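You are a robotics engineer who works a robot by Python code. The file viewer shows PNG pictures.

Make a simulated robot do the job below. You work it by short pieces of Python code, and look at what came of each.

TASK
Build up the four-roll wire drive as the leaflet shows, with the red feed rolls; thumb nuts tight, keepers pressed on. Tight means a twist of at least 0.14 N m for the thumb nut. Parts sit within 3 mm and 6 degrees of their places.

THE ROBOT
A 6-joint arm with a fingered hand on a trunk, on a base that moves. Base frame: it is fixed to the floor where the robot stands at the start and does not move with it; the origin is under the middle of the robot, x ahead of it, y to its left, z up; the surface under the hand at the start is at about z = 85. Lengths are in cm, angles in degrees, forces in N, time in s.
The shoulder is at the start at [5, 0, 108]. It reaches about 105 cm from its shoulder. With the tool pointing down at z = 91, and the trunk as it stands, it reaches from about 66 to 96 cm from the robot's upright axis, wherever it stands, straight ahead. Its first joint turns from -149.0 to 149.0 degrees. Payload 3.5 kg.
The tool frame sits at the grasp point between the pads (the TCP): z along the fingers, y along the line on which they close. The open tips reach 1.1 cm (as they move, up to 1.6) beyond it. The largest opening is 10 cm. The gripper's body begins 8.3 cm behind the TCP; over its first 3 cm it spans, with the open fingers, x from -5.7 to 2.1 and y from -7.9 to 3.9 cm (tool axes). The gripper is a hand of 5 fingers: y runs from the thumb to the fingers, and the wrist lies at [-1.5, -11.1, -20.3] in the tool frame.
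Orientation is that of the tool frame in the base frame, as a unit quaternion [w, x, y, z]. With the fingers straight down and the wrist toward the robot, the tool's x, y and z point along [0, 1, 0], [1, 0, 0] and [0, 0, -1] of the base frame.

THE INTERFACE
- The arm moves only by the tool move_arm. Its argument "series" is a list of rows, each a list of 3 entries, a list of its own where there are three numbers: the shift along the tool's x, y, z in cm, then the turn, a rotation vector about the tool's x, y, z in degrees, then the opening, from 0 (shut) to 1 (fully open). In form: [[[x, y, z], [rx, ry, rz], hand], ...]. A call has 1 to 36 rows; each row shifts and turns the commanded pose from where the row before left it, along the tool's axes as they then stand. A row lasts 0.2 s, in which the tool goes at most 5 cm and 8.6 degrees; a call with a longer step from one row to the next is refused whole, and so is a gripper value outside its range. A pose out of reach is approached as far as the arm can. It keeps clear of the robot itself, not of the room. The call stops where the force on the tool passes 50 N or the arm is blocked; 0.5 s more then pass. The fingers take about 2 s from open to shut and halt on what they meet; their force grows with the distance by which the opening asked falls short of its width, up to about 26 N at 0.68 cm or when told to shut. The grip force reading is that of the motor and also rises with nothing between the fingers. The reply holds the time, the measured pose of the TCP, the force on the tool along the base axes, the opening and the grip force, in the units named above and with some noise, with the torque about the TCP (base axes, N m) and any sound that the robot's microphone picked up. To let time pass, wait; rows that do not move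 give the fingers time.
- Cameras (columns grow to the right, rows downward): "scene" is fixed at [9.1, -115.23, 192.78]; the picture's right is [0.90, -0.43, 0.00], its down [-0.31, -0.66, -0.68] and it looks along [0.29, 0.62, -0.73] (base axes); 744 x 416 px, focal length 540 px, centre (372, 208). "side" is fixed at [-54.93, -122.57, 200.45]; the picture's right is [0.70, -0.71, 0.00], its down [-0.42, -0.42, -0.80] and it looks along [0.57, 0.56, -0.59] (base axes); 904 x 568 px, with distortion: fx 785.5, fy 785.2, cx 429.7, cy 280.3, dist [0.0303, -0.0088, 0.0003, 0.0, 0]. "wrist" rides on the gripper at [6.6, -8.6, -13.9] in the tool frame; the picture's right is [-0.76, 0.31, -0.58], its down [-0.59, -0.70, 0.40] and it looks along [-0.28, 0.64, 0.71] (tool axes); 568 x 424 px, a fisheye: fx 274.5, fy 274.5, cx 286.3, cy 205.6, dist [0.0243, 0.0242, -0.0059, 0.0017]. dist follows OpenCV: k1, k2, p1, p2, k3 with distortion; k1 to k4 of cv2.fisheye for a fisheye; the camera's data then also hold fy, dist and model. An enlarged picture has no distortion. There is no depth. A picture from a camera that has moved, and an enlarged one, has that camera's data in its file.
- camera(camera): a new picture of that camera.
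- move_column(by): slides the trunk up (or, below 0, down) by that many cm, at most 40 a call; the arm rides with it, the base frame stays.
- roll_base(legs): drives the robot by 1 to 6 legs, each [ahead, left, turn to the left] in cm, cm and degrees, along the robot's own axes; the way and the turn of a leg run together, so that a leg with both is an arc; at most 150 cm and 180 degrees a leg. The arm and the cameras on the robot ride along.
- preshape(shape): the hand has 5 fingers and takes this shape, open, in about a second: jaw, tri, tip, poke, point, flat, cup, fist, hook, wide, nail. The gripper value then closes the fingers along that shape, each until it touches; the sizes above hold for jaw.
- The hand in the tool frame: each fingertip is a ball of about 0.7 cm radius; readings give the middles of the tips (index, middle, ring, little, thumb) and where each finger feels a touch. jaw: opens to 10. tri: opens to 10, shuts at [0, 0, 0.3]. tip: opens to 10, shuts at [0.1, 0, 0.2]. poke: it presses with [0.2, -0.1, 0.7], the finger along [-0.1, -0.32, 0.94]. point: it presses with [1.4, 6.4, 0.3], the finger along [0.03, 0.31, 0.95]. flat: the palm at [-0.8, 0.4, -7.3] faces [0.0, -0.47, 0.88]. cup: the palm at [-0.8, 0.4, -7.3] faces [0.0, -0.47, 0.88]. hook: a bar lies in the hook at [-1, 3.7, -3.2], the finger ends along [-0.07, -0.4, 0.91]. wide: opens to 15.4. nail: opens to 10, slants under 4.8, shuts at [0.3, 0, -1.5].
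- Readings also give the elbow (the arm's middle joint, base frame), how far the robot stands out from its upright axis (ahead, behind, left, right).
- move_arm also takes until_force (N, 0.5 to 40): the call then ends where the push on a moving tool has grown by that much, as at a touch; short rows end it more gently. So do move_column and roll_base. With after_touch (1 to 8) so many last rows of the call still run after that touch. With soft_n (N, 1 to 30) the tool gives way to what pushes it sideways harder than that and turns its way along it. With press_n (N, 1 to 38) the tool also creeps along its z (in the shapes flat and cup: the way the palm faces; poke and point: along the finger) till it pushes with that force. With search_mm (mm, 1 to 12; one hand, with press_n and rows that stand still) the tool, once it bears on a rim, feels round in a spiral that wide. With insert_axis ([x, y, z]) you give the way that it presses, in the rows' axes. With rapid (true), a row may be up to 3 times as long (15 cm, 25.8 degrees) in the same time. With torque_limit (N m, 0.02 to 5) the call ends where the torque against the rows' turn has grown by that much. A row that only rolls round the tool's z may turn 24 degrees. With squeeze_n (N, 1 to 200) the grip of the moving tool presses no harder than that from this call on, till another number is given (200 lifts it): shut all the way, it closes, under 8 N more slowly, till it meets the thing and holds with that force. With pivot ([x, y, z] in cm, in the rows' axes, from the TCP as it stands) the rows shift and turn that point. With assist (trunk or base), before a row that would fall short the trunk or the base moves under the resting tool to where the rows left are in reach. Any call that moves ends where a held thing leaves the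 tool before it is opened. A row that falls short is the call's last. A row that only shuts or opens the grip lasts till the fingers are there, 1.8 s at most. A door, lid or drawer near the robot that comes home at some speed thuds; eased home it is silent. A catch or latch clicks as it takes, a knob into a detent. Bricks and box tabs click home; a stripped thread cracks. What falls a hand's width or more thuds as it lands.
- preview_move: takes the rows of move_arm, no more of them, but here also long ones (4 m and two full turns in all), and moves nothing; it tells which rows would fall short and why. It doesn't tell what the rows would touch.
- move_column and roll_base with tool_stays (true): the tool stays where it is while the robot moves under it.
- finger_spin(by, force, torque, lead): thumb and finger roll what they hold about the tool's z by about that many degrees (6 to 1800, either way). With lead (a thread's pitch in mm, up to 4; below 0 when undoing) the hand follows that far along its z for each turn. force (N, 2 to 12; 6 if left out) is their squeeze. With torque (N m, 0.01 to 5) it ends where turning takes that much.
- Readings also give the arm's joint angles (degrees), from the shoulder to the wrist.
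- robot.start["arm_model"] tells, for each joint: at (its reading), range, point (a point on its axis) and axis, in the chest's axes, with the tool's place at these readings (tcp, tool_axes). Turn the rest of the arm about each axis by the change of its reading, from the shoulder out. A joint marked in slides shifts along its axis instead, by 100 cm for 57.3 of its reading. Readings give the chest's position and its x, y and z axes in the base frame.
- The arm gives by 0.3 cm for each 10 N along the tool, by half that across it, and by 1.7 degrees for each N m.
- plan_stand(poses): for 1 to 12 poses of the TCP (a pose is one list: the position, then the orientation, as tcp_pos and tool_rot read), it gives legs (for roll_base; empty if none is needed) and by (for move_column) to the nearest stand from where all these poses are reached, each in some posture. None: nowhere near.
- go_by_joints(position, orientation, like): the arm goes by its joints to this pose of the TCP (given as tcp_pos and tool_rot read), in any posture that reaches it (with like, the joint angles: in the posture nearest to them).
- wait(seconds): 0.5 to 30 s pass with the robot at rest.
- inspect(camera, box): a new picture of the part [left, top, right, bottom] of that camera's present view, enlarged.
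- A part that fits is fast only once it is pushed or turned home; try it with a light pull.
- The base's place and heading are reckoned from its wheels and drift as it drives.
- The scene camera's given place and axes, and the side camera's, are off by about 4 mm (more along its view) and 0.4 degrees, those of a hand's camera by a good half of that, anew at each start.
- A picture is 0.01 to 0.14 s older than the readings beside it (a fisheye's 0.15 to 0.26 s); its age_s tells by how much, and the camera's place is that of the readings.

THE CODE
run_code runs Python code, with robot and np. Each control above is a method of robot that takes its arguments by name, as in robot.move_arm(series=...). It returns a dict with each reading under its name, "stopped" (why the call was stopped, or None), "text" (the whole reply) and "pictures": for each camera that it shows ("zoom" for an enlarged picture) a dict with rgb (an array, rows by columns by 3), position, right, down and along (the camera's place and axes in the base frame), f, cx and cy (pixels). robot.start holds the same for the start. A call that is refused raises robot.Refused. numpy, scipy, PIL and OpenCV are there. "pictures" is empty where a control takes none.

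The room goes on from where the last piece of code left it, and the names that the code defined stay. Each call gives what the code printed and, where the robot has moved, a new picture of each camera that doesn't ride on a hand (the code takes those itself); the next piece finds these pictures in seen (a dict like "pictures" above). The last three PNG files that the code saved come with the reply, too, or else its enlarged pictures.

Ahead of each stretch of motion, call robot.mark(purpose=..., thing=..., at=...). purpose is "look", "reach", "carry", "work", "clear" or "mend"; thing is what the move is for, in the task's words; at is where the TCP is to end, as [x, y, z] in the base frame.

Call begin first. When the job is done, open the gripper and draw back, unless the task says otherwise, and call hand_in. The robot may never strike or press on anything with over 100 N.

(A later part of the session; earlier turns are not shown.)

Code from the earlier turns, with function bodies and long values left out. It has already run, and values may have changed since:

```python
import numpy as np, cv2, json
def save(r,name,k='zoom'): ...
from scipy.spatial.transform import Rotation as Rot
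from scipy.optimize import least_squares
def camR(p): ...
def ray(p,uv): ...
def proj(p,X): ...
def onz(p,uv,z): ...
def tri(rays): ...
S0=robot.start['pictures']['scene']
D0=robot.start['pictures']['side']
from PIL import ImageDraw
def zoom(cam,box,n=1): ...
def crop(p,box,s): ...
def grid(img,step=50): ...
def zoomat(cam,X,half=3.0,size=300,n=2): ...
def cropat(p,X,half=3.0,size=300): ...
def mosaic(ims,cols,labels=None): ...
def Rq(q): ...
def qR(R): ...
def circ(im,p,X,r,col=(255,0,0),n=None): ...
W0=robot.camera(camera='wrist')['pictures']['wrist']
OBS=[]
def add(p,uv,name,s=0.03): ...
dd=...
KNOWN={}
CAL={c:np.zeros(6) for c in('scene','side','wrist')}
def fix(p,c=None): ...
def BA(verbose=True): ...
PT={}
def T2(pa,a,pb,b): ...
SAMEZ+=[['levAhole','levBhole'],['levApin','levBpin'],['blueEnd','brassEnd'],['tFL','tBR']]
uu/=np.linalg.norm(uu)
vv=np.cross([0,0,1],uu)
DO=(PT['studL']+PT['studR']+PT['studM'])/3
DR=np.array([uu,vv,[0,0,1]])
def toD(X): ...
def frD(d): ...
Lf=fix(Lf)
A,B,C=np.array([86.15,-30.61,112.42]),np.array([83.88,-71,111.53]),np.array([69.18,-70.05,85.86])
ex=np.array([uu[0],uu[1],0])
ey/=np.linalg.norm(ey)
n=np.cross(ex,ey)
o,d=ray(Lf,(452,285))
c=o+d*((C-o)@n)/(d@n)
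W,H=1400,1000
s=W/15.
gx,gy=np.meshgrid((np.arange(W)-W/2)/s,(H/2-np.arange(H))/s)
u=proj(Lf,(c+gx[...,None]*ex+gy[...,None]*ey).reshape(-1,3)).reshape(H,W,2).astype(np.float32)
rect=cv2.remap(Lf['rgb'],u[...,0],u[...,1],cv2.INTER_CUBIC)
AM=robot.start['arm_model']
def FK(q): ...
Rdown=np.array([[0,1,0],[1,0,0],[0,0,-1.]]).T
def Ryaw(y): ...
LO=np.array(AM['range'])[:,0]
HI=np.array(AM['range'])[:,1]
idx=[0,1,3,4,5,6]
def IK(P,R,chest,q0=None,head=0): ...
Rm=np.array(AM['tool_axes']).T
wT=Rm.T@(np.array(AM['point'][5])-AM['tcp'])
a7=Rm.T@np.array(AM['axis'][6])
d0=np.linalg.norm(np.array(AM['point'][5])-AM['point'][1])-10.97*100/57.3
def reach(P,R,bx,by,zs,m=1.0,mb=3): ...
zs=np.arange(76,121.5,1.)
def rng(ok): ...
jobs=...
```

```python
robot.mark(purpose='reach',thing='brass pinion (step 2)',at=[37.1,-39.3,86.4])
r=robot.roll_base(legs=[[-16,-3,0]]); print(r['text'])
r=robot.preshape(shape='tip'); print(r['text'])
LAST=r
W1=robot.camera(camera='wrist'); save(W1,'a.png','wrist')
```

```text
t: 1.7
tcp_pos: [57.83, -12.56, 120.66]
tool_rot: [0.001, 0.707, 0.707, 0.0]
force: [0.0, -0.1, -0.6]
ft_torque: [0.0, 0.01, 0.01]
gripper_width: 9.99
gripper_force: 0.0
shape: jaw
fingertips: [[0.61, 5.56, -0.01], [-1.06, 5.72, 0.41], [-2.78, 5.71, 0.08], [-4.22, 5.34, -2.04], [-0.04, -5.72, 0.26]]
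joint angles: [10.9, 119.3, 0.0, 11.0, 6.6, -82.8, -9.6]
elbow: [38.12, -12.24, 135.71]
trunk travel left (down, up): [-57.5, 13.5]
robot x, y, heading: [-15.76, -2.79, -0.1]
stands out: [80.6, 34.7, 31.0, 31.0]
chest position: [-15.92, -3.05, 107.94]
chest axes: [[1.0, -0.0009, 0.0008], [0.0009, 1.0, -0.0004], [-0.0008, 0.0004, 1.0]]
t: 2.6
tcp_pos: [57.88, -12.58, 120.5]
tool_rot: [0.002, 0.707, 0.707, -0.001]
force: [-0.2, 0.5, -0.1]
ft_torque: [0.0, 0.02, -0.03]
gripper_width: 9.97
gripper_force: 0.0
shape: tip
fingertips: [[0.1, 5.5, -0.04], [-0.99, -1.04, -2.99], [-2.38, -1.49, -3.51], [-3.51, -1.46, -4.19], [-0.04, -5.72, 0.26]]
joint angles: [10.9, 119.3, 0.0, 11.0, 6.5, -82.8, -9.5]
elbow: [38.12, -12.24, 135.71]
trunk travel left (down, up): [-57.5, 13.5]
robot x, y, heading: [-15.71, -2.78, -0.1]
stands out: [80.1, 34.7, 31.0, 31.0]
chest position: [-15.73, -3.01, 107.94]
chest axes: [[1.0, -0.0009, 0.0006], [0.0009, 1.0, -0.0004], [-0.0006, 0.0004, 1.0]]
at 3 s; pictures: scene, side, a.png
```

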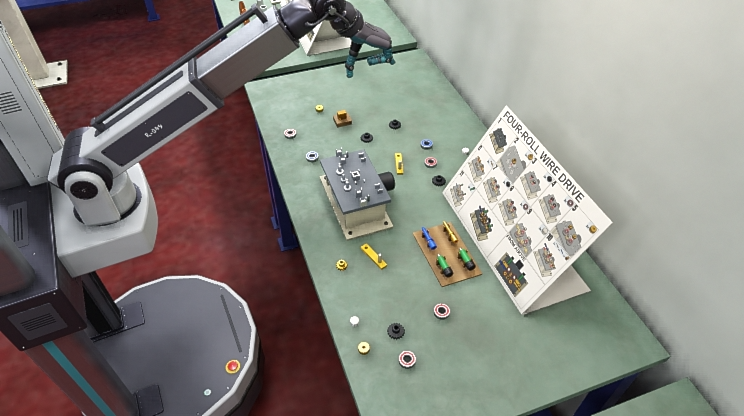

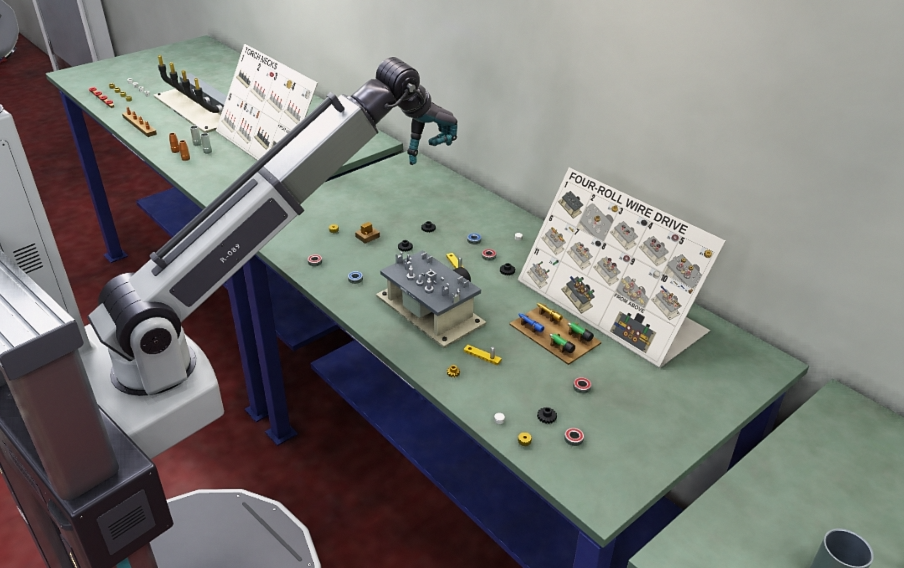

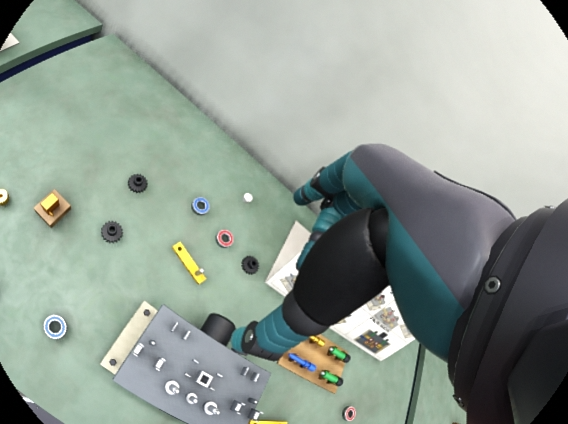

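```python
for i in range(4):
    p=robot.camera(camera='wrist')['pictures']['wrist']; print(np.round(p['position'],3).tolist(),np.round(p['along'],4).tolist())
def wzoomat(X,half,size=300,n=1,W=None):
    W=W or robot.camera(camera='wrist')['pictures']['wrist']
    X=np.array(X,float); dist=np.linalg.norm(X-W['position']); u=proj(W,X)[0]; hp=max(half*274.5/dist*1.3,10)
    box=[max(u[0]-hp,0),max(u[1]-hp,0),min(u[0]+hp,568),min(u[1]+hp,424)]
    p=zoom('wrist',box,n); return p
def viewat(p,X,half,size=300,up=None):
    # virtual pinhole looking straight at X (same centre as p)
    X=np.array(X,float); pf=fix(p); a=X-pf['position']; dist=np.linalg.norm(a); a/=dist
    up=np.array([0,0,1.]) if up is None else np.array(up,float)
    rt=np.cross(a,up); rt/=np.linalg.norm(rt); dn=np.cross(a,rt); f=size/2*dist/half
    gx,gy=np.meshgrid((np.arange(size)-size/2)/f,(np.arange(size)-size/2)/f)
    D=a+gx[...,None]*rt+gy[...,None]*dn
    c=D@camR(pf).T; u=(c[...,0]/c[...,2]*p['f']+p['cx']).astype(np.float32); v=(c[...,1]/c[...,2]*p.get('fy',p['f'])+p['cy']).astype(np.float32)
    q={'rgb':cv2.remap(p['rgb'],u,v,cv2.INTER_CUBIC),'position':pf['position'],'right':rt,'down':dn,'along':a,'f':f,'cx':size/2,'cy':size/2,'src':p}
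    return q
def back(q,uv):  # pixel in the virtual view -> pixel in its source picture
    o,d=ray(q,uv); return proj(fix(q['src']),o+d*30)[0]
def mk(im,q,X,col=(0,255,255),s=5):
    u=proj(q,X)[0]; d=ImageDraw.Draw(im); d.line([u[0]-s,u[1],u[0]+s,u[1]],fill=col); d.line([u[0],u[1]-s,u[0],u[1]+s],fill=col)
W=W1['pictures']['wrist']
V1={};ims=[];lab=[]
for k in ['nutA','blue1','gearA','gearB','gearC','rollB','keepA','rollC','levAhole','studL','studM','studR','pivL','pivR','gFL','sFL']:
    p=wzoomat(PT[k],2.3,W=W); p['id']='w1'; q=viewat(p,PT[k],2.3,300,up=[1,0,0]); V1[k]=q
    im=grid(q['rgb']); mk(im,q,PT[k]); ims.append(im); lab.append(k)
mosaic(ims,4,lab).save('a.png')
```

```text
[49.35, -5.88, 134.32] [0.6419, -0.2839, -0.7123]
[49.35, -5.88, 134.32] [0.6419, -0.2839, -0.7123]
[49.35, -5.88, 134.32] [0.6419, -0.2839, -0.7123]
[49.35, -5.88, 134.32] [0.6419, -0.2839, -0.7123]
at 3 s; pictures: a.png
```

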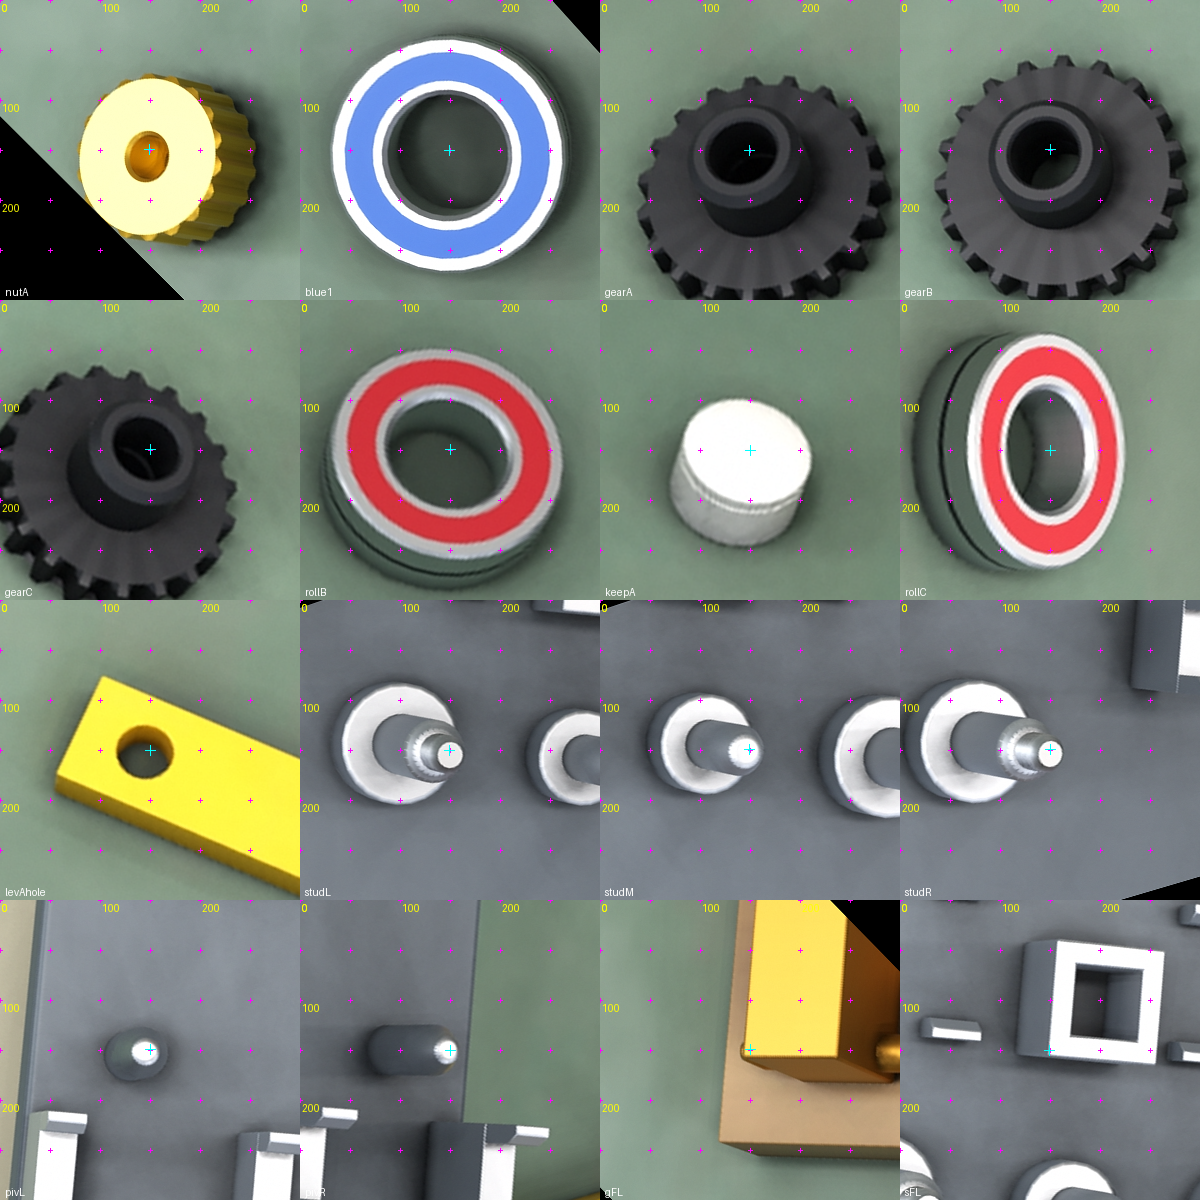

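```python
for k,uv in {'nutA':(147,156),'blue1':(147,155),'gearA':(142,153),'gearB':(149,154),'gearC':(146,148),'rollB':(148,153),'keepA':(147,152),'rollC':(146,150),'levAhole':(145,152),
 'studL':(150,154),'studM':(145,152),'studR':(149,154),'pivL':(146,152),'pivR':(146,151),'gFL':(145,156),'sFL':(151,156)}.items(): add(V1[k]['src'],back(V1[k],uv),k,.02)
for k,uv in {'sBL':(158,41),'sBR':(265,52),'sFR':(255,164)}.items(): add(V1['sFL']['src'],back(V1['sFL'],uv),k,.02)
add(V1['gFL']['src'],back(V1['gFL'],(238,157)),'gFR',.02)
SAMEZ+=[['sFL','sBL','sBR','sFR'],['gFL','gBL','gBR','gFR']]
sd=BA()
def setD():
    global uu,vv,DO,DR
    uu=PT['pivR']-PT['pivL']; uu[2]=0; uu/=np.linalg.norm(uu); vv=np.cross([0,0,1],uu)
    DO=(PT['studL']+PT['studR']+PT['studM'])/3; DO[2]=PT['pFL'][2]; DR=np.array([uu,vv,[0,0,1]]); print('DO',DO,np.degrees(np.arctan2(vv[1],vv[0])))
setD()
for k in dd: print(k,toD(PT[k]))
print(PT['pinion'])
# ---- motion helpers
from scipy.interpolate import BSpline
CMD={'P':np.array([57.85,-12.57,120.55]),'R':Rq([0,.70711,.70711,0]),'g':1.0}
LOG=[]
def brief(r):
    ks=['t','tcp_pos','force','ft_torque','gripper_width','gripper_force']
    Rr=Rq(r['tool_rot']); s=' '.join('%s=%s'%(k,r.get(k)) for k in ks)
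    extra={k:v for k,v in r.items() if k not in ks+['text','pictures','tool_rot','shape','fingertips','joint angles','elbow','trunk travel left (down, up)','robot x, y, heading','stands out','chest position','chest axes'] and v is not None}
    print(s,'| err',(np.array(r['tcp_pos'])-CMD['P']).round(2),np.degrees(Rot.from_matrix(Rr@CMD['R'].T).as_rotvec()).round(2),'| tips',r['fingertips'][0],r['fingertips'][4],'| q',r['joint angles'],'chestz',r['chest position'][2],extra)
def torows(poses):
    P,R=CMD['P'],CMD['R']; rows=[]
    for p,Rn,g in poses:
        rows.append([[round(float(v),4) for v in R.T@(p-P)],[round(float(v),4) for v in np.degrees(Rot.from_matrix(R.T@Rn).as_rotvec())],round(float(g),4)]); P,R=p,Rn
    return rows
def run(poses,quiet=False,**kw):
    global LAST
    r=robot.move_arm(series=torows(poses),**kw); LAST=r; LOG.append({k:v for k,v in r.items() if k!='pictures'})
    CMD['P'],CMD['R'],CMD['g']=np.array(poses[-1][0],float),poses[-1][1],poses[-1][2]
    if not quiet: brief(r)
    if r['stopped'] or kw.get('press_n') or kw.get('soft_n') or np.linalg.norm(np.array(r['tcp_pos'])-CMD['P'])>.5: CMD['P']=np.array(r['tcp_pos'],float)
    if np.degrees(Rot.from_matrix(Rq(r['tool_rot'])@CMD['R'].T).magnitude())>1.5: CMD['R']=Rq(r['tool_rot'])
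    return r
def curve(pts,R1=None,g1=None,vmax=4.2,rs=(0.1,0.9),gs=(0.1,0.7),nmin=3,rotvec=None):
    pts=np.array([CMD['P']]+[np.array(p,float) for p in pts]); k=min(3,len(pts)-1); n=len(pts)
    t=np.r_[np.zeros(k),np.linspace(0,1,n-k+1),np.ones(k)]; C=BSpline(t,pts,k)(np.linspace(0,1,400))
    s=np.r_[0,np.cumsum(np.linalg.norm(np.diff(C,axis=0),axis=1))]; L=s[-1]
    R0=CMD['R']; R1=R0 if R1 is None else R1; g0=CMD['g']; g1=g0 if g1 is None else g1
    rv=Rot.from_matrix(R1@R0.T).as_rotvec() if rotvec is None else np.radians(rotvec)
    def ease(x,a=.25):
        x=np.clip(x,0,1); v=1/(1-a)
        return np.where(x<a,v*x*x/(2*a),np.where(x>1-a,1-v*(1-x)**2/(2*a),v*(x-a/2)))
    for N in range(nmin,60):
        x=np.arange(N+1)/N; e=ease(x); er=ease((x-rs[0])/(rs[1]-rs[0]),.15)
        if np.diff(e).max()*L<=vmax and np.diff(er).max()*np.degrees(np.linalg.norm(rv))<=8.2: break
    Pp=np.c_[[np.interp(e*L,s,C[:,i]) for i in range(3)]].T
    eg=np.clip((x-gs[0])/(gs[1]-gs[0]),0,1)
    return [(Pp[i],Rot.from_rotvec(rv*er[i]).as_matrix()@R0,g0+(g1-g0)*eg[i]) for i in range(1,N+1)]
def check(poses):
    ch=np.array(LAST['chest position']); q=np.array(LAST['joint angles']); Q=[]
    for p,R,g in poses: q,e=IK(p,R,ch,q,LAST['robot x, y, heading'][2]); Q.append(q)
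    Q=np.array(Q); ok=((Q>=LO)&(Q<=HI)).all()
    if not ok: print('LIMIT',Q.min(0),Q.max(0))
    return ok
tgt=np.r_[PT['pinion'][:2],90.3]
ps=curve([[45,-30,112],tgt+[0,0,10],tgt],Ryaw(-30),0.28)
print(len(ps),check(ps))
robot.mark(purpose='reach',thing='brass pinion (step 2)',at=[37.1,-39.3,86.9])
r=run(ps); print(r['text'])
W=robot.camera(camera='wrist'); save(W,'a.png','wrist')
```

```text
cost 25.599139902486012 {'scene': array([ 0.04, -0.08, -0.44,  0.16, -0.01,  0.22]), 'side': array([ 0.07, -0.19,  0.22, -0.13,  0.03, -0.05]), 'wrist': array([-0.01, -0.02, -0.43,  0.11, -0.06, -0.12])}
per-picture [[-0.    0.   -0.02  0.02  0.02 -0.02]
 [ 0.   -0.    0.01  0.01 -0.03 -0.  ]]
DO [ 46.15 -20.25  93.86] -5.312872606188915
studL [-3.19  0.01  3.64]
studM [-0.01 -0.01  2.62]
studR [ 3.2  -0.    3.64]
pivL [-8.77  3.78  1.98]
pivR [8.78 3.78 1.98]
pFL [-10.33  -3.52   0.  ]
pBL [-10.37   9.37  -0.  ]
pBR [10.29  9.37  0.  ]
pFR [10.31 -3.51 -0.  ]
sFL [-0.83  2.4   1.7 ]
sBL [-0.87  4.16  1.69]
sBR [0.9  4.17 1.69]
sFR [0.9  2.41 1.69]
levAhole [-12.94  21.01  -8.09]
levApin [-7.61 19.26 -5.17]
[ 37.09 -39.29  86.7 ]
16 True
t=6.2 tcp_pos=[37.06, -39.39, 90.23] force=[-0.5, -0.3, 0.3] ft_torque=[0.02, 0.04, -0.01] gripper_width=3.11 gripper_force=0.0 | err [-0.03 -0.1  -0.07] [ 0.02 -0.26  0.  ] | tips [-0.02, 2.07, 0.43] [-0.06, -2.12, 0.13] | q [40.7, 93.0, 0.0, 0.8, 7.9, -56.5, -12.8] chestz 108.03 {"joints allow a turn about the tool's z of": [130.0, -60.0]}
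t: 6.2
tcp_pos: [37.06, -39.39, 90.23]
tool_rot: [0.001, 0.866, 0.5, 0.002]
force: [-0.5, -0.3, 0.3]
ft_torque: [0.02, 0.04, -0.01]
gripper_width: 3.11
gripper_force: 0.0
shape: tip
fingertips: [[-0.02, 2.07, 0.43], [-0.95, -1.13, -3.15], [-2.43, -1.67, -3.93], [-3.35, -1.64, -4.73], [-0.06, -2.12, 0.13]]
joint angles: [40.7, 93.0, 0.0, 0.8, 7.9, -56.5, -12.8]
elbow: [18.99, -28.79, 110.25]
joints allow a turn about the tool's z of: [130.0, -60.0]
trunk travel left (down, up): [-57.5, 13.5]
robot x, y, heading: [-15.72, -2.78, -0.1]
stands out: [56.9, 34.7, 31.0, 42.9]
chest position: [-15.93, -2.95, 108.03]
chest axes: [[1.0, -0.001, 0.001], [0.001, 1.0, 0.0001], [-0.001, -0.0001, 1.0]]
at 6 s; pictures: scene, side, a.png
```

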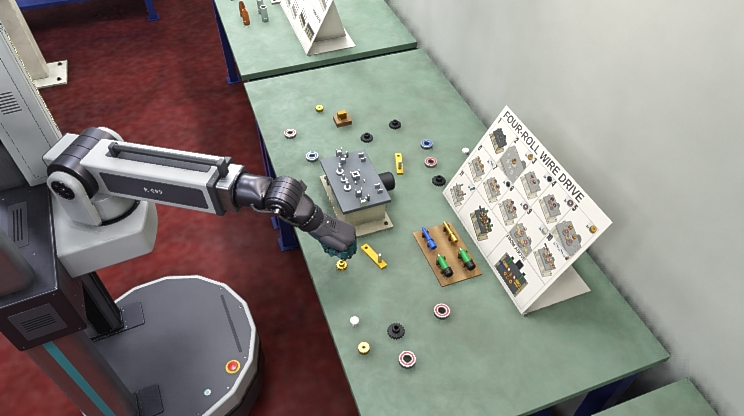

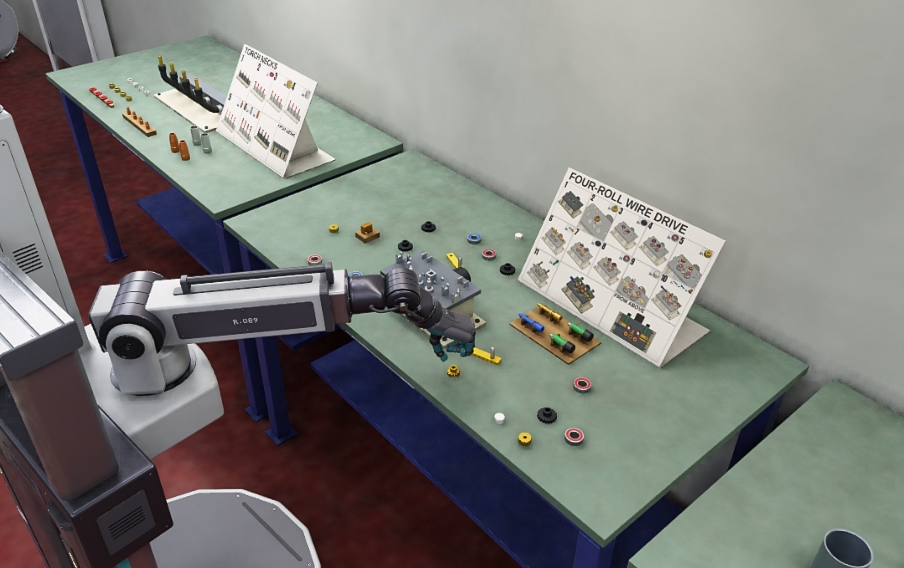

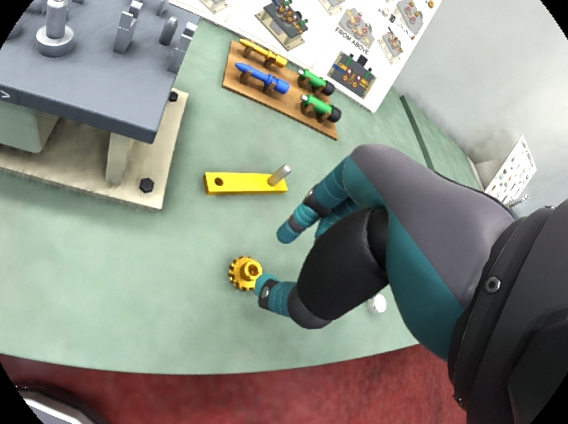

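```python
def tipsW(r=None):
    r=r or LAST; return np.array(r['tcp_pos'])+np.array(r['fingertips'])@Rq(r['tool_rot']).T
def fzoomat(cam,X,half,n=1):
    P={'scene':S0,'side':D0}[cam]; u=proj(fix(P),X)[0]; W,H=(744,416) if cam=='scene' else (904,568)
    hp=half*P['f']/np.linalg.norm(np.array(X)-P['position'])*1.25
    h=max(H/12,hp); w=h*W/H
    l=min(max(u[0]-w,0),W-2*w); t=min(max(u[1]-h,0),H-2*h)
    return zoom(cam,[l,t,l+2*w,t+2*h],n)
NID=[1]
def look(X,half=3.5,size=500,cams=('wrist','scene','side')):
    out=[]
    for c in cams:
        p=wzoomat(X,half) if c=='wrist' else fzoomat(c,X,half,2)
        if c=='wrist': p['id']='w%.1f'%LAST['t']
        out.append(viewat(p,X,half,size))
    return out
def hc(im,q,X,r,col=(0,255,255)): circ(im,q,X,r,col,n=[0,0,1])
qs=look(PT['pinion']+[0,0,1.5],4,520); ims=[]
for q in qs:
    im=grid(q['rgb']); mk(im,q,PT['pinion']); hc(im,q,PT['pinion'],.72); hc(im,q,PT['pinion']-[0,0,1.0],1.4,(255,0,0)); hc(im,q,PT['pinion']-[0,0,1.7],1.4,(255,0,0))
    for t in tipsW()[[0,4]]: circ(im,q,t,.7)
    ims.append(im)
mosaic(ims,3).save('a.png')
W=robot.camera(camera='wrist')['pictures']['wrist']
V2={};ims=[];lab=[]
for k in ['pinion','levBhole','levBpin','studR','pivR','keepB','tFL','tBR']:
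    p=wzoomat(PT[k],2.0,W=W); p['id']='w%.1f'%LAST['t']; q=viewat(p,PT[k],2.0,300); V2[k]=q
    im=grid(q['rgb']); mk(im,q,PT[k]); ims.append(im); lab.append(k)
mosaic(ims,4,lab).save('b.png')
```

```text
at 6 s; pictures: a.png, b.png
```

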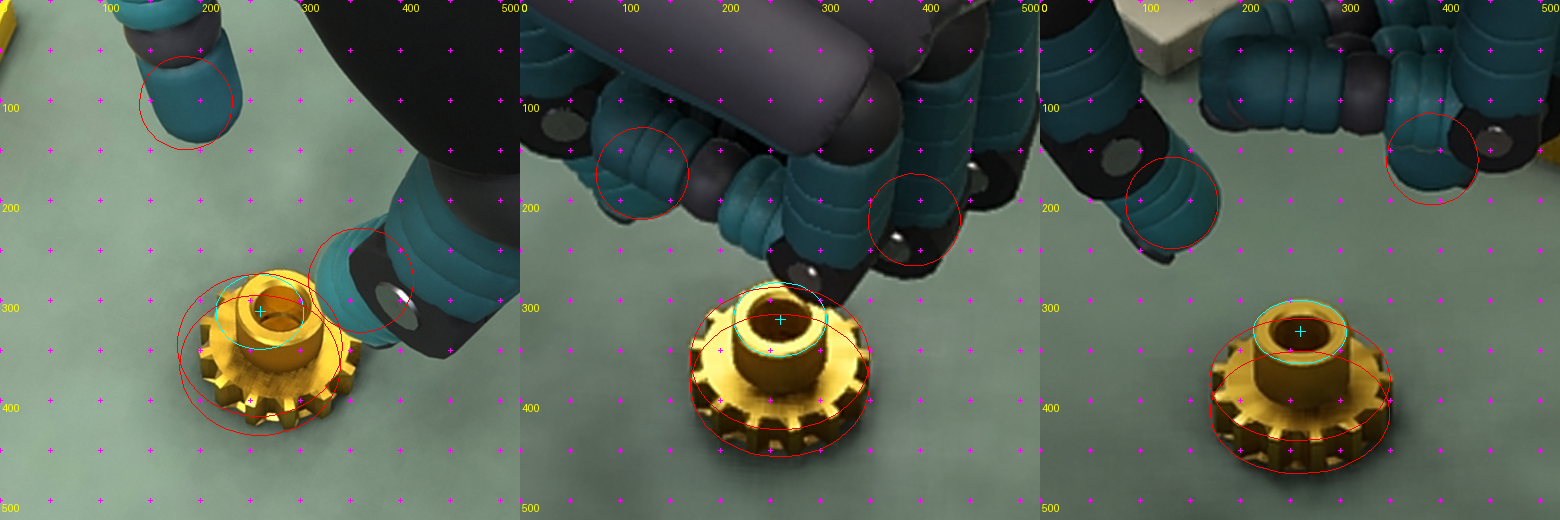

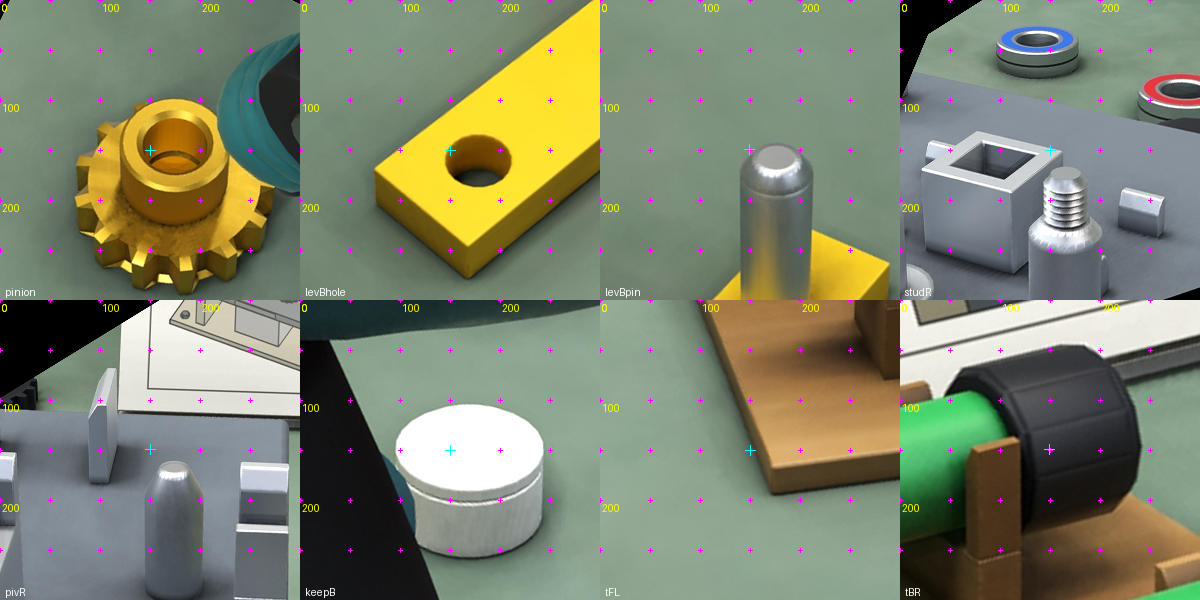

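```python
for k,uv in {'pinion':(174,143),'levBhole':(178,160),'levBpin':(176,157),'studR':(166,173),'pivR':(173,167),'keepB':(169,146),'tFL':(171,167)}.items(): add(V2[k]['src'],back(V2[k],uv),k,.02)
import inspect as _i
LOOSE={'w0':3}
def BA(verbose=True):
    names=sorted({o[2] for o in OBS}); ids=sorted({o[0]['id'] for o in OBS if 'id' in o[0]})
    cams=['scene','side','wrist']; nc=18+6*len(ids)
    O=[];RR=[];DC=[];J=[];SS=[];CI=[];II=[]
    for p,uv,n,s in OBS:
        o,d=ray(p,uv); R=camR(p); O.append(o);RR.append(R);DC.append(R@d);J.append(names.index(n));SS.append(s);CI.append(cams.index(p['cam']));II.append(ids.index(p['id'])+1 if 'id' in p else 0)
    O,RR,DC,J,SS,CI,II=map(np.array,(O,RR,DC,J,SS,CI,II))
    X0=[KNOWN[n] if n in KNOWN else PT[n] if n in PT else tri([ray(fix(p),uv) for p,uv,m,s in OBS if m==n])[0] for n in names]
    x0=np.r_[np.concatenate([CAL[c] for c in cams]),np.zeros(6*len(ids)),np.ravel(X0)]
    def res(x,split=False):
        C=x[:nc].reshape(-1,6); X=x[nc:].reshape(-1,3)
        c=C[CI]+np.r_[np.zeros((1,6)),C[3:]][II]
        v=Rot.from_rotvec(np.radians(c[:,3:])).apply(np.einsum('nij,nj->ni',RR,X[J]-O)-c[:,:3])
        e=(v-DC*np.linalg.norm(v,axis=1)[:,None])/SS[:,None]
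        if split: return e
        out=list(e.ravel())
        for k in (0,1): out+=list(C[k]/[.3,.3,.6,.3,.3,.3])
        out+=list(C[2]/[.17,.17,.3,.17,.17,.17])
        for k,i in enumerate(ids): out+=list(C[3+k]/np.array([.05,.05,.05,.1,.1,.1])/LOOSE.get(i,1))
        for n,v in KNOWN.items():
            if n in names: out+=list((X[names.index(n)]-v)/.3)
        for g in SAMEZ:
            z=np.array([X[names.index(n),2] for n in g]); out+=list((z-z.mean())/.015)
        return np.array(out)
    s=least_squares(res,x0,loss='soft_l1',f_scale=2)
    for i,c in enumerate(cams): CAL[c]=s.x[6*i:6*i+6]
    for n,v in zip(names,s.x[nc:].reshape(-1,3)): PT[n]=v
    cov=np.linalg.inv(s.jac.T@s.jac); sd=np.sqrt(np.diag(cov))
    if verbose:
        print('cost',s.cost,CAL,'sd wrist',sd[12:18])
        for i,c in zip(ids,s.x[18:nc].reshape(-1,6)): print('  ',i,c)
        for e,o in zip(res(s.x,True),OBS):
            if np.linalg.norm(e)>2.5: print('outlier',o[0]['cam'],o[0].get('id'),o[2],np.linalg.norm(e).round(1))
    return {n:sd[nc+3*i:nc+3*i+3] for i,n in enumerate(names)}
sd=BA(); setD()
for k in ['pinion','studM','gearA','gearD','rollA','keepA']: print(k,PT[k],sd[k])
ims=[]
for q0 in qs:
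    q=viewat(q0['src'],PT['pinion']+[0,0,1.5],4,520)
    im=grid(q['rgb']); mk(im,q,PT['pinion']); hc(im,q,PT['pinion'],.72)
    for t in tipsW()[[0,4]]: circ(im,q,t,.7)
    ims.append(im)
mosaic(ims,3).save('a.png')
```

```text
cost 29.629104044403405 {'scene': array([-0.02,  0.12, -1.08,  0.16,  0.01,  0.24]), 'side': array([ 0.08,  0.02, -0.65, -0.13,  0.07, -0.03]), 'wrist': array([-0.1 ,  0.01, -0.6 ,  0.06, -0.03, -0.07])} sd wrist [0.13 0.1  0.13 0.1  0.09 0.08]
   w0 [-0.    0.04 -0.03 -0.01 -0.05 -0.08]
   w1 [ 0.02  0.03  0.01  0.06 -0.05 -0.01]
   w6.2 [-0.03 -0.03 -0.02 -0.04  0.04 -0.  ]
DO [ 45.95 -20.27  93.71] -5.27137558883948
pinion [ 36.85 -39.43  86.54] [0.12 0.11 0.16]
studM [ 45.94 -20.26  96.34] [0.11 0.11 0.15]
gearA [74.17  4.84 86.74] [0.14 0.13 0.16]
gearD [ 40.7  -61.58  86.75] [0.13 0.13 0.16]
rollA [42.33 14.44 85.95] [0.12 0.13 0.16]
keepA [ 87.62 -15.88  85.94] [0.16 0.13 0.16]
at 6 s; pictures: a.png
```

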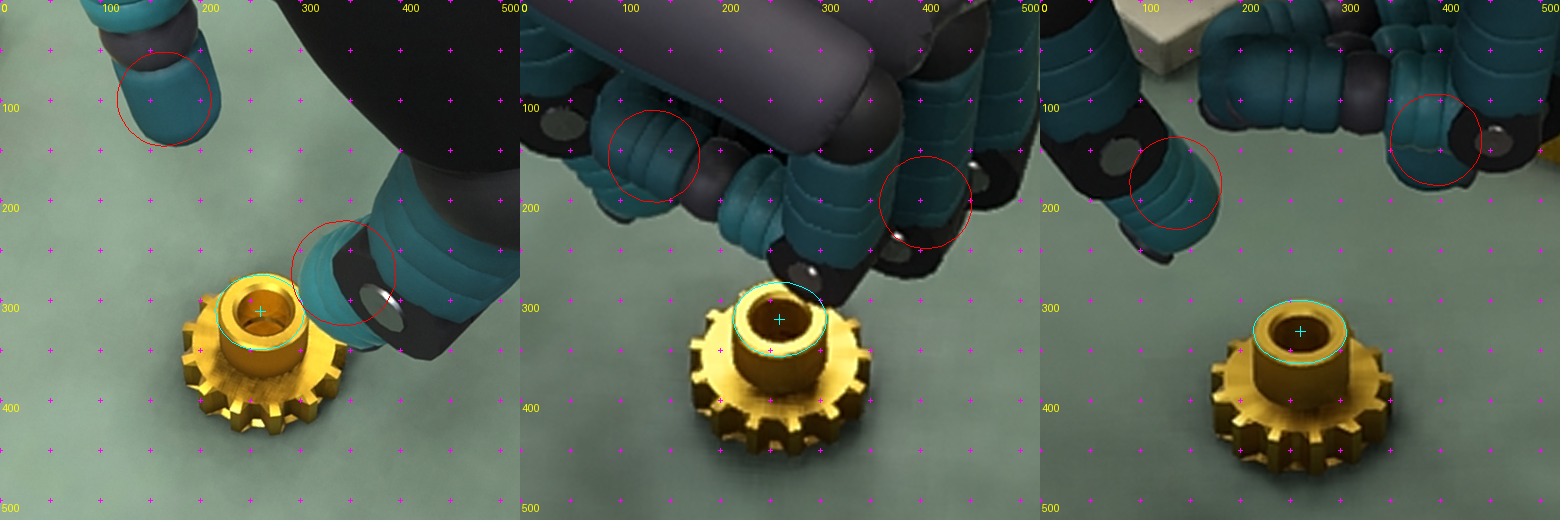

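```python
qs2=[viewat(q0['src'],PT['pinion']+[0,0,1.5],4,520) for q0 in qs]
tw=tipsW()
def noid(p): return {k:v for k,v in p.items() if k!='id'}
KS={n:.2 for n in KNOWN}
add(noid(qs2[0]['src']),back(qs2[0],(176,102)),'wtipI1',.04); KNOWN['wtipI1']=tw[0]; KS['wtipI1']=.04
add(qs2[2]['src'],back(qs2[2],(393,144)),'tipI1',.08); KNOWN['tipI1']=tw[0]; KS['tipI1']=.06
add(qs2[2]['src'],back(qs2[2],(133,203)),'tipT1',.12); add(qs2[1]['src'],back(qs2[1],(118,172)),'tipT1',.12); KNOWN['tipT1']=tw[4]; KS['tipT1']=.06
def BA(verbose=True):
    names=sorted({o[2] for o in OBS}); ids=sorted({o[0]['id'] for o in OBS if 'id' in o[0]})
    cams=['scene','side','wrist']; nc=18+6*len(ids)
    O=[];RR=[];DC=[];J=[];SS=[];CI=[];II=[]
    for p,uv,n,s in OBS:
        o,d=ray(p,uv); R=camR(p); O.append(o);RR.append(R);DC.append(R@d);J.append(names.index(n));SS.append(s);CI.append(cams.index(p['cam']));II.append(ids.index(p['id'])+1 if 'id' in p else 0)
    O,RR,DC,J,SS,CI,II=map(np.array,(O,RR,DC,J,SS,CI,II))
    X0=[KNOWN[n] if n in KNOWN else PT[n] if n in PT else tri([ray(fix(p),uv) for p,uv,m,s in OBS if m==n])[0] for n in names]
    x0=np.r_[np.concatenate([CAL[c] for c in cams]),np.zeros(6*len(ids)),np.ravel(X0)]
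    def res(x,split=False):
        C=x[:nc].reshape(-1,6); X=x[nc:].reshape(-1,3)
        c=C[CI]+np.r_[np.zeros((1,6)),C[3:]][II]
        v=Rot.from_rotvec(np.radians(c[:,3:])).apply(np.einsum('nij,nj->ni',RR,X[J]-O)-c[:,:3])
        e=(v-DC*np.linalg.norm(v,axis=1)[:,None])/SS[:,None]
        if split: return e
        out=list(e.ravel())
        for k in (0,1): out+=list(C[k]/[.3,.3,.6,.3,.3,.3])
        out+=list(C[2]/[.2,.2,.35,.2,.2,.2])
        for k,i in enumerate(ids): out+=list(C[3+k]/np.array([.06,.06,.06,.1,.1,.1])/LOOSE.get(i,1))
        for n,v in KNOWN.items():
            if n in names: out+=list((X[names.index(n)]-v)/KS[n])
        for g in SAMEZ:
            z=np.array([X[names.index(n),2] for n in g]); out+=list((z-z.mean())/.015)
        return np.array(out)
    s=least_squares(res,x0,loss='soft_l1',f_scale=2)
    for i,c in enumerate(cams): CAL[c]=s.x[6*i:6*i+6]
    for n,v in zip(names,s.x[nc:].reshape(-1,3)): PT[n]=v
    cov=np.linalg.inv(s.jac.T@s.jac); sd=np.sqrt(np.diag(cov))
    if verbose:
        print('cost',s.cost,CAL,'sd wrist',sd[12:18])
        for i,c in zip(ids,s.x[18:nc].reshape(-1,6)): print('  ',i,c)
        for e,o in zip(res(s.x,True),OBS):
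            if np.linalg.norm(e)>2.5: print('outlier',o[0]['cam'],o[0].get('id'),o[2],np.linalg.norm(e).round(1))
    return {n:sd[nc+3*i:nc+3*i+3] for i,n in enumerate(names)}
sd=BA(); setD()
for k in ['pinion','studM','gearA','gearD','rollA','keepA']: print(k,PT[k],sd[k])
ims=[]
for q0 in qs:
    q=viewat(q0['src'],PT['pinion']+[0,0,1.5],4,520)
    im=grid(q['rgb']); mk(im,q,PT['pinion']); hc(im,q,PT['pinion'],.72)
    for t in tipsW()[[0,4]]: circ(im,q,t,.7)
    ims.append(im)
mosaic(ims,3).save('a.png')
```

```text
cost 31.835961449374075 {'scene': array([ 0.06,  0.03, -0.88,  0.15,  0.01,  0.26]), 'side': array([ 0.15, -0.05, -0.39, -0.14,  0.08, -0.02]), 'wrist': array([-0.14, -0.13, -0.55,  0.04, -0.03, -0.06])} sd wrist [0.06 0.05 0.09 0.1  0.09 0.08]
   w0 [ 0.01  0.06 -0.03 -0.   -0.07 -0.07]
   w1 [ 0.04  0.05  0.04  0.07 -0.05 -0.01]
   w6.2 [-0.06 -0.04 -0.05 -0.04  0.05  0.  ]
DO [ 46.1  -20.21  93.73] -5.259689061806145
pinion [ 37.02 -39.35  86.57] [0.07 0.06 0.09]
studM [ 46.1  -20.19  96.35] [0.07 0.06 0.08]
gearA [74.3   4.9  86.78] [0.09 0.09 0.09]
gearD [ 40.86 -61.48  86.78] [0.08 0.08 0.09]
rollA [42.47 14.47 85.98] [0.09 0.1  0.09]
keepA [ 87.74 -15.8   85.98] [0.1  0.08 0.09]
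at 6 s; pictures: a.png
```

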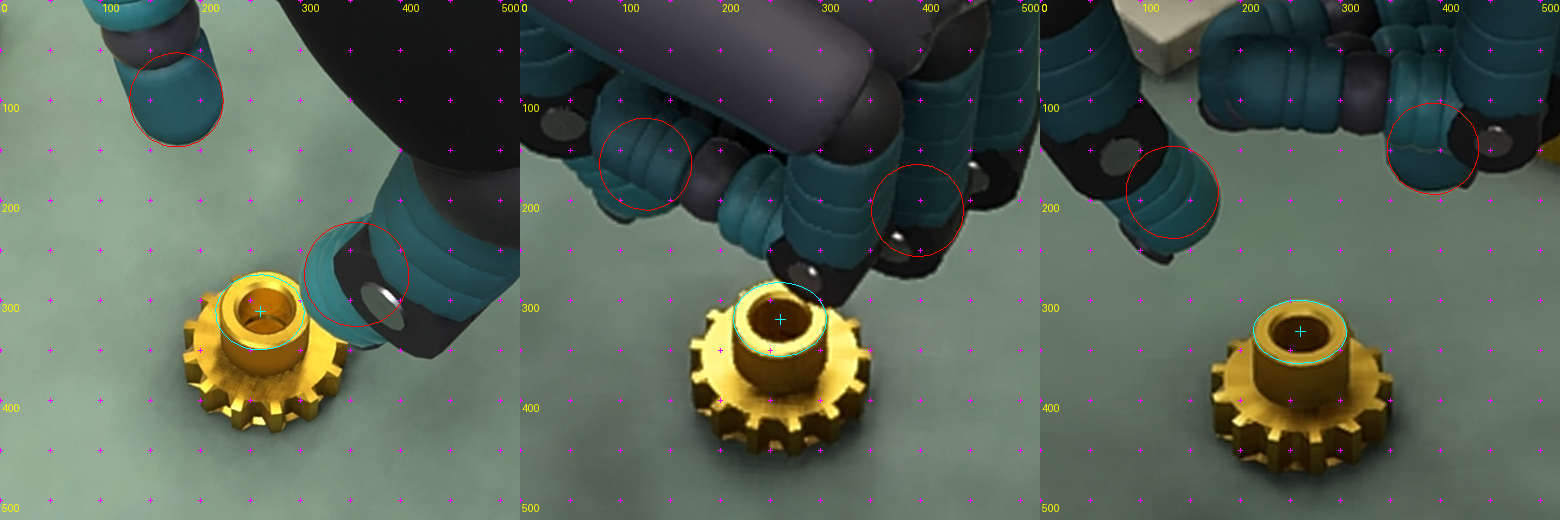

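```python
Xp=onz(fix(V2['pinion']['src']),back(V2['pinion'],(174,143)),PT['pinion'][2]); print(Xp, Xp-LAST['tcp_pos'], CMD['P'])
tgt=np.r_[(PT['pinion'][:2]+(CMD['P']+Xp-LAST['tcp_pos'])[:2])/2,86.68]; tgt[:2]+=(CMD['R']@[0.03,0.02,0])[:2]; print(tgt)
ps=curve([tgt+[0,0,2],tgt],g1=0.23,vmax=1.2,gs=(0,.5))
r=run(ps,until_force=4)
qs=look(PT['pinion'],3,520); ims=[]
for q in qs:
    im=grid(q['rgb']); mk(im,q,PT['pinion']); hc(im,q,PT['pinion'],.72)
    for t in tipsW()[[0,4]]: circ(im,q,t,.7)
    ims.append(im)
mosaic(ims,3).save('a.png')
```

```text
[ 36.9  -39.55  86.57] [-0.16 -0.16 -3.66] [ 37.09 -39.29  90.3 ]
[ 37.01 -39.39  86.68]
t=8.3 tcp_pos=[37.03, -39.36, 86.69] force=[-0.4, -0.5, 0.0] ft_torque=[0.03, 0.03, -0.02] gripper_width=2.5 gripper_force=0.0 | err [0.02 0.03 0.01] [-0.14 -0.21  0.  ] | tips [-0.01, 1.8, 0.41] [-0.01, -1.88, 0.28] | q [40.6, 88.7, 0.0, 0.7, 8.2, -52.3, -13.5] chestz 108.03 {"joints allow a turn about the tool's z of": [130.0, -120.0]}
at 8 s; pictures: scene, side, a.png
```

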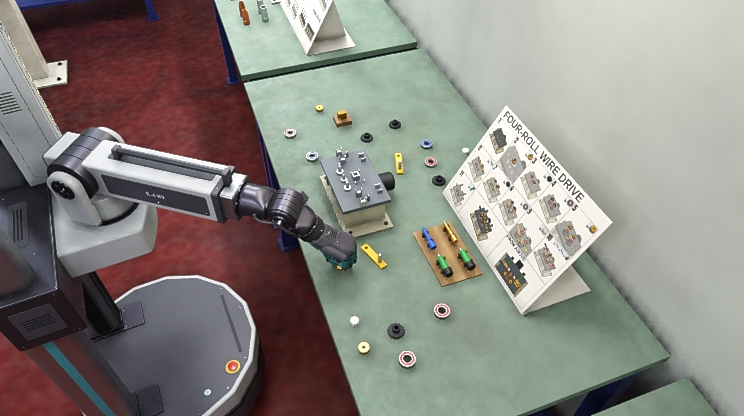

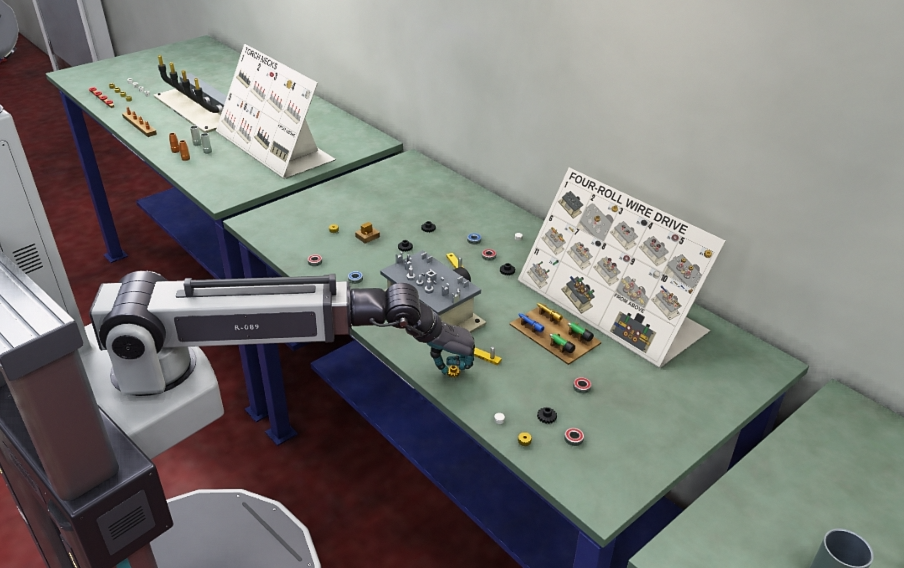

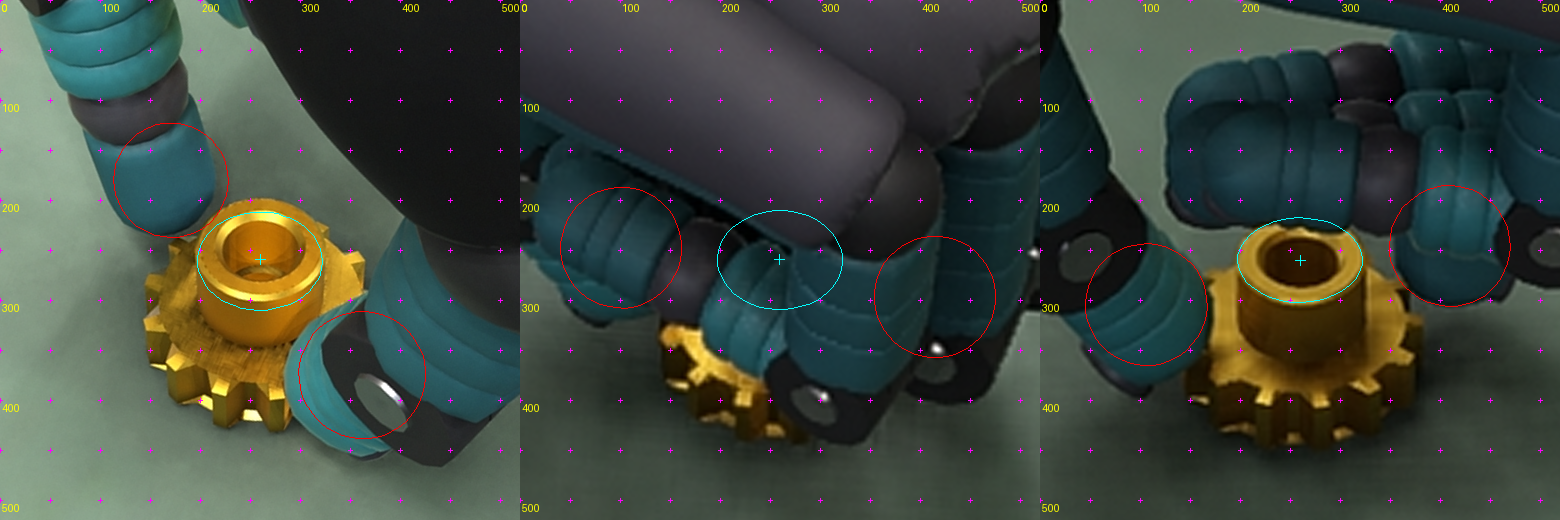

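```python
MS=[]
def msample(p,r):
    Rt=Rq(r['tool_rot']); MS.append((Rt.T@(np.array(p['position'])-r['tcp_pos']),camR(p)@Rt))
rd1={'tcp_pos':[57.855,-12.57,120.58],'tool_rot':[0.0015,0.707,0.707,-0.0005]}
pics=[(W0,robot.start),(W1['pictures']['wrist'],rd1),(V2['pinion']['src'],LOG[0]),(qs[0]['src'],LOG[1])]
for p,r in pics: msample(p,r); print(MS[-1][0],MS[-1][1].ravel().round(4).tolist())
```

```text
[  6.49  -8.52 -13.83] [-0.758, 0.3062, -0.576, -0.588, -0.7029, 0.4004, -0.2822, 0.6421, 0.7128]
[  6.65  -8.49 -13.77] [-0.7581, 0.3074, -0.5751, -0.5882, -0.7034, 0.3993, -0.2819, 0.6409, 0.714]
[  6.39  -8.64 -13.9 ] [-0.7571, 0.3054, -0.5775, -0.5879, -0.7041, 0.3983, -0.2851, 0.641, 0.7126]
[  6.39  -8.57 -13.87] [-0.7591, 0.3058, -0.5746, -0.5868, -0.7036, 0.4009, -0.2816, 0.6415, 0.7135]
at 8 s; pictures: none, as the robot has not moved
```

```python
Mt=np.array([6.56,-8.57,-13.87]); MR=Rot.from_matrix(np.array([m[1] for m in MS])).mean().as_matrix()
def toolpose(p,r,cmd=None):
    Rc=Rot.from_matrix(camR(p).T@MR).as_matrix(); Rs=[Rc,Rq(r['tool_rot'])]; R=Rot.from_matrix(np.array(Rs)).mean().as_matrix()
    Ps=[np.array(p['position'])-R@Mt,np.array(r['tcp_pos'],float)]
    if cmd is not None and np.linalg.norm(np.mean(Ps,0)-cmd)<.25: Ps.append(np.array(cmd))
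    return np.mean(Ps,0),R
def tie(p,P,R):
    p['position']=P+R@Mt; p['right'],p['down'],p['along']=MR@R.T; p['tool']=(P,R); return p
TP={'w0':toolpose(W0,robot.start),'w1':toolpose(W1['pictures']['wrist'],rd1),'w6.2':toolpose(V2['pinion']['src'],LOG[0],[37.09,-39.29,90.3]),'w8.3':toolpose(qs[0]['src'],LOG[1],CMD['P'])}
for k,v in TP.items(): print(k,v[0])
for p,uv,n,s in OBS:
    if p['cam']=='wrist': tie(p,*TP[p.get('id','w6.2')])
def tipsP(P,R,r): return P+np.array(r['fingertips'])@R.T
tw=tipsP(*TP['w6.2'],LOG[0]); KNOWN['wtipI1']=tw[0]; KNOWN['tipI1']=tw[0]; KNOWN['tipT1']=tw[4]
uvI=back(qs[0],(160,181)); uvP=back(qs[0],(260,246))
src=tie(qs[0]['src'],*TP['w8.3']); tw=tipsP(*TP['w8.3'],LOG[1])
add(noid(src),uvI,'wtipI2',.04); KNOWN['wtipI2']=tw[0]; KS['wtipI2']=.04
add(src,uvP,'pinion',.02)
add(qs[2]['src'],back(qs[2],(408,250)),'tipI2',.08); KNOWN['tipI2']=tw[0]; KS['tipI2']=.06
add(qs[2]['src'],back(qs[2],(106,312)),'tipT2',.12); KNOWN['tipT2']=tw[4]; KS['tipT2']=.06
sd=BA(); setD()
for k in ['pinion','studM']: print(k,PT[k],sd[k])
POSE={}
def wzoomat(X,half,n=1):
    key=LAST['t']
    if key not in POSE:
        W=robot.camera(camera='wrist')['pictures']['wrist']; msample(W,LAST); W=dict(W); W['cam']='wrist'
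        POSE[key]=tie(W,*toolpose(W,LAST,CMD['P']))
    W=POSE[key]
    X=np.array(X,float); dist=np.linalg.norm(X-W['position']); u=proj(fix(W),X)[0]; hp=max(half*274.5/dist*1.45,10)
    box=[max(u[0]-hp,0),max(u[1]-hp,0),min(u[0]+hp,568),min(u[1]+hp,424)]
    p=tie(zoom('wrist',box,n),*W['tool']); p['id']='w%.1f'%key; return p
def tool():
    if LAST['t'] not in POSE: wzoomat(LAST['tcp_pos'],2)
    return POSE[LAST['t']]['tool']
def tipsW(): return tipsP(*tool(),LAST)
def intool(X):
    P,R=tool(); return R.T@(np.array(X)-P)
X=onz(fix(src),uvP,PT['pinion'][2]); print('pinion in tool',intool(X),intool(PT['pinion']))
```

```text
w0 [ 73.64  -9.56 120.53]
w1 [ 57.9  -12.52 120.53]
w6.2 [ 37.02 -39.4   90.26]
w8.3 [ 37.   -39.42  86.69]
cost 30.903247286549593 {'scene': array([-0.01,  0.05, -0.85,  0.16, -0.01,  0.24]), 'side': array([ 0.11, -0.06, -0.28, -0.14,  0.05, -0.03]), 'wrist': array([ 0.02,  0.02, -0.56,  0.09, -0.05, -0.08])} sd wrist [0.05 0.05 0.08 0.09 0.09 0.08]
   w0 [ 0.01  0.06 -0.03 -0.04 -0.06 -0.06]
   w1 [-0.01  0.01  0.05  0.03  0.   -0.01]
   w6.2 [ 0.05 -0.03 -0.06 -0.02 -0.03  0.  ]
   w8.3 [-0.05 -0.    0.   -0.    0.04 -0.01]
DO [ 46.01 -20.35  93.86] -5.2907040389255
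pinion [ 36.93 -39.45  86.71] [0.05 0.05 0.07]
studM [ 46.   -20.34  96.48] [0.05 0.05 0.07]
pinion in tool [-0.14  0.01 -0.02] [-0.06 -0.04 -0.02]
at 8 s; pictures: 168_zoom.png
```

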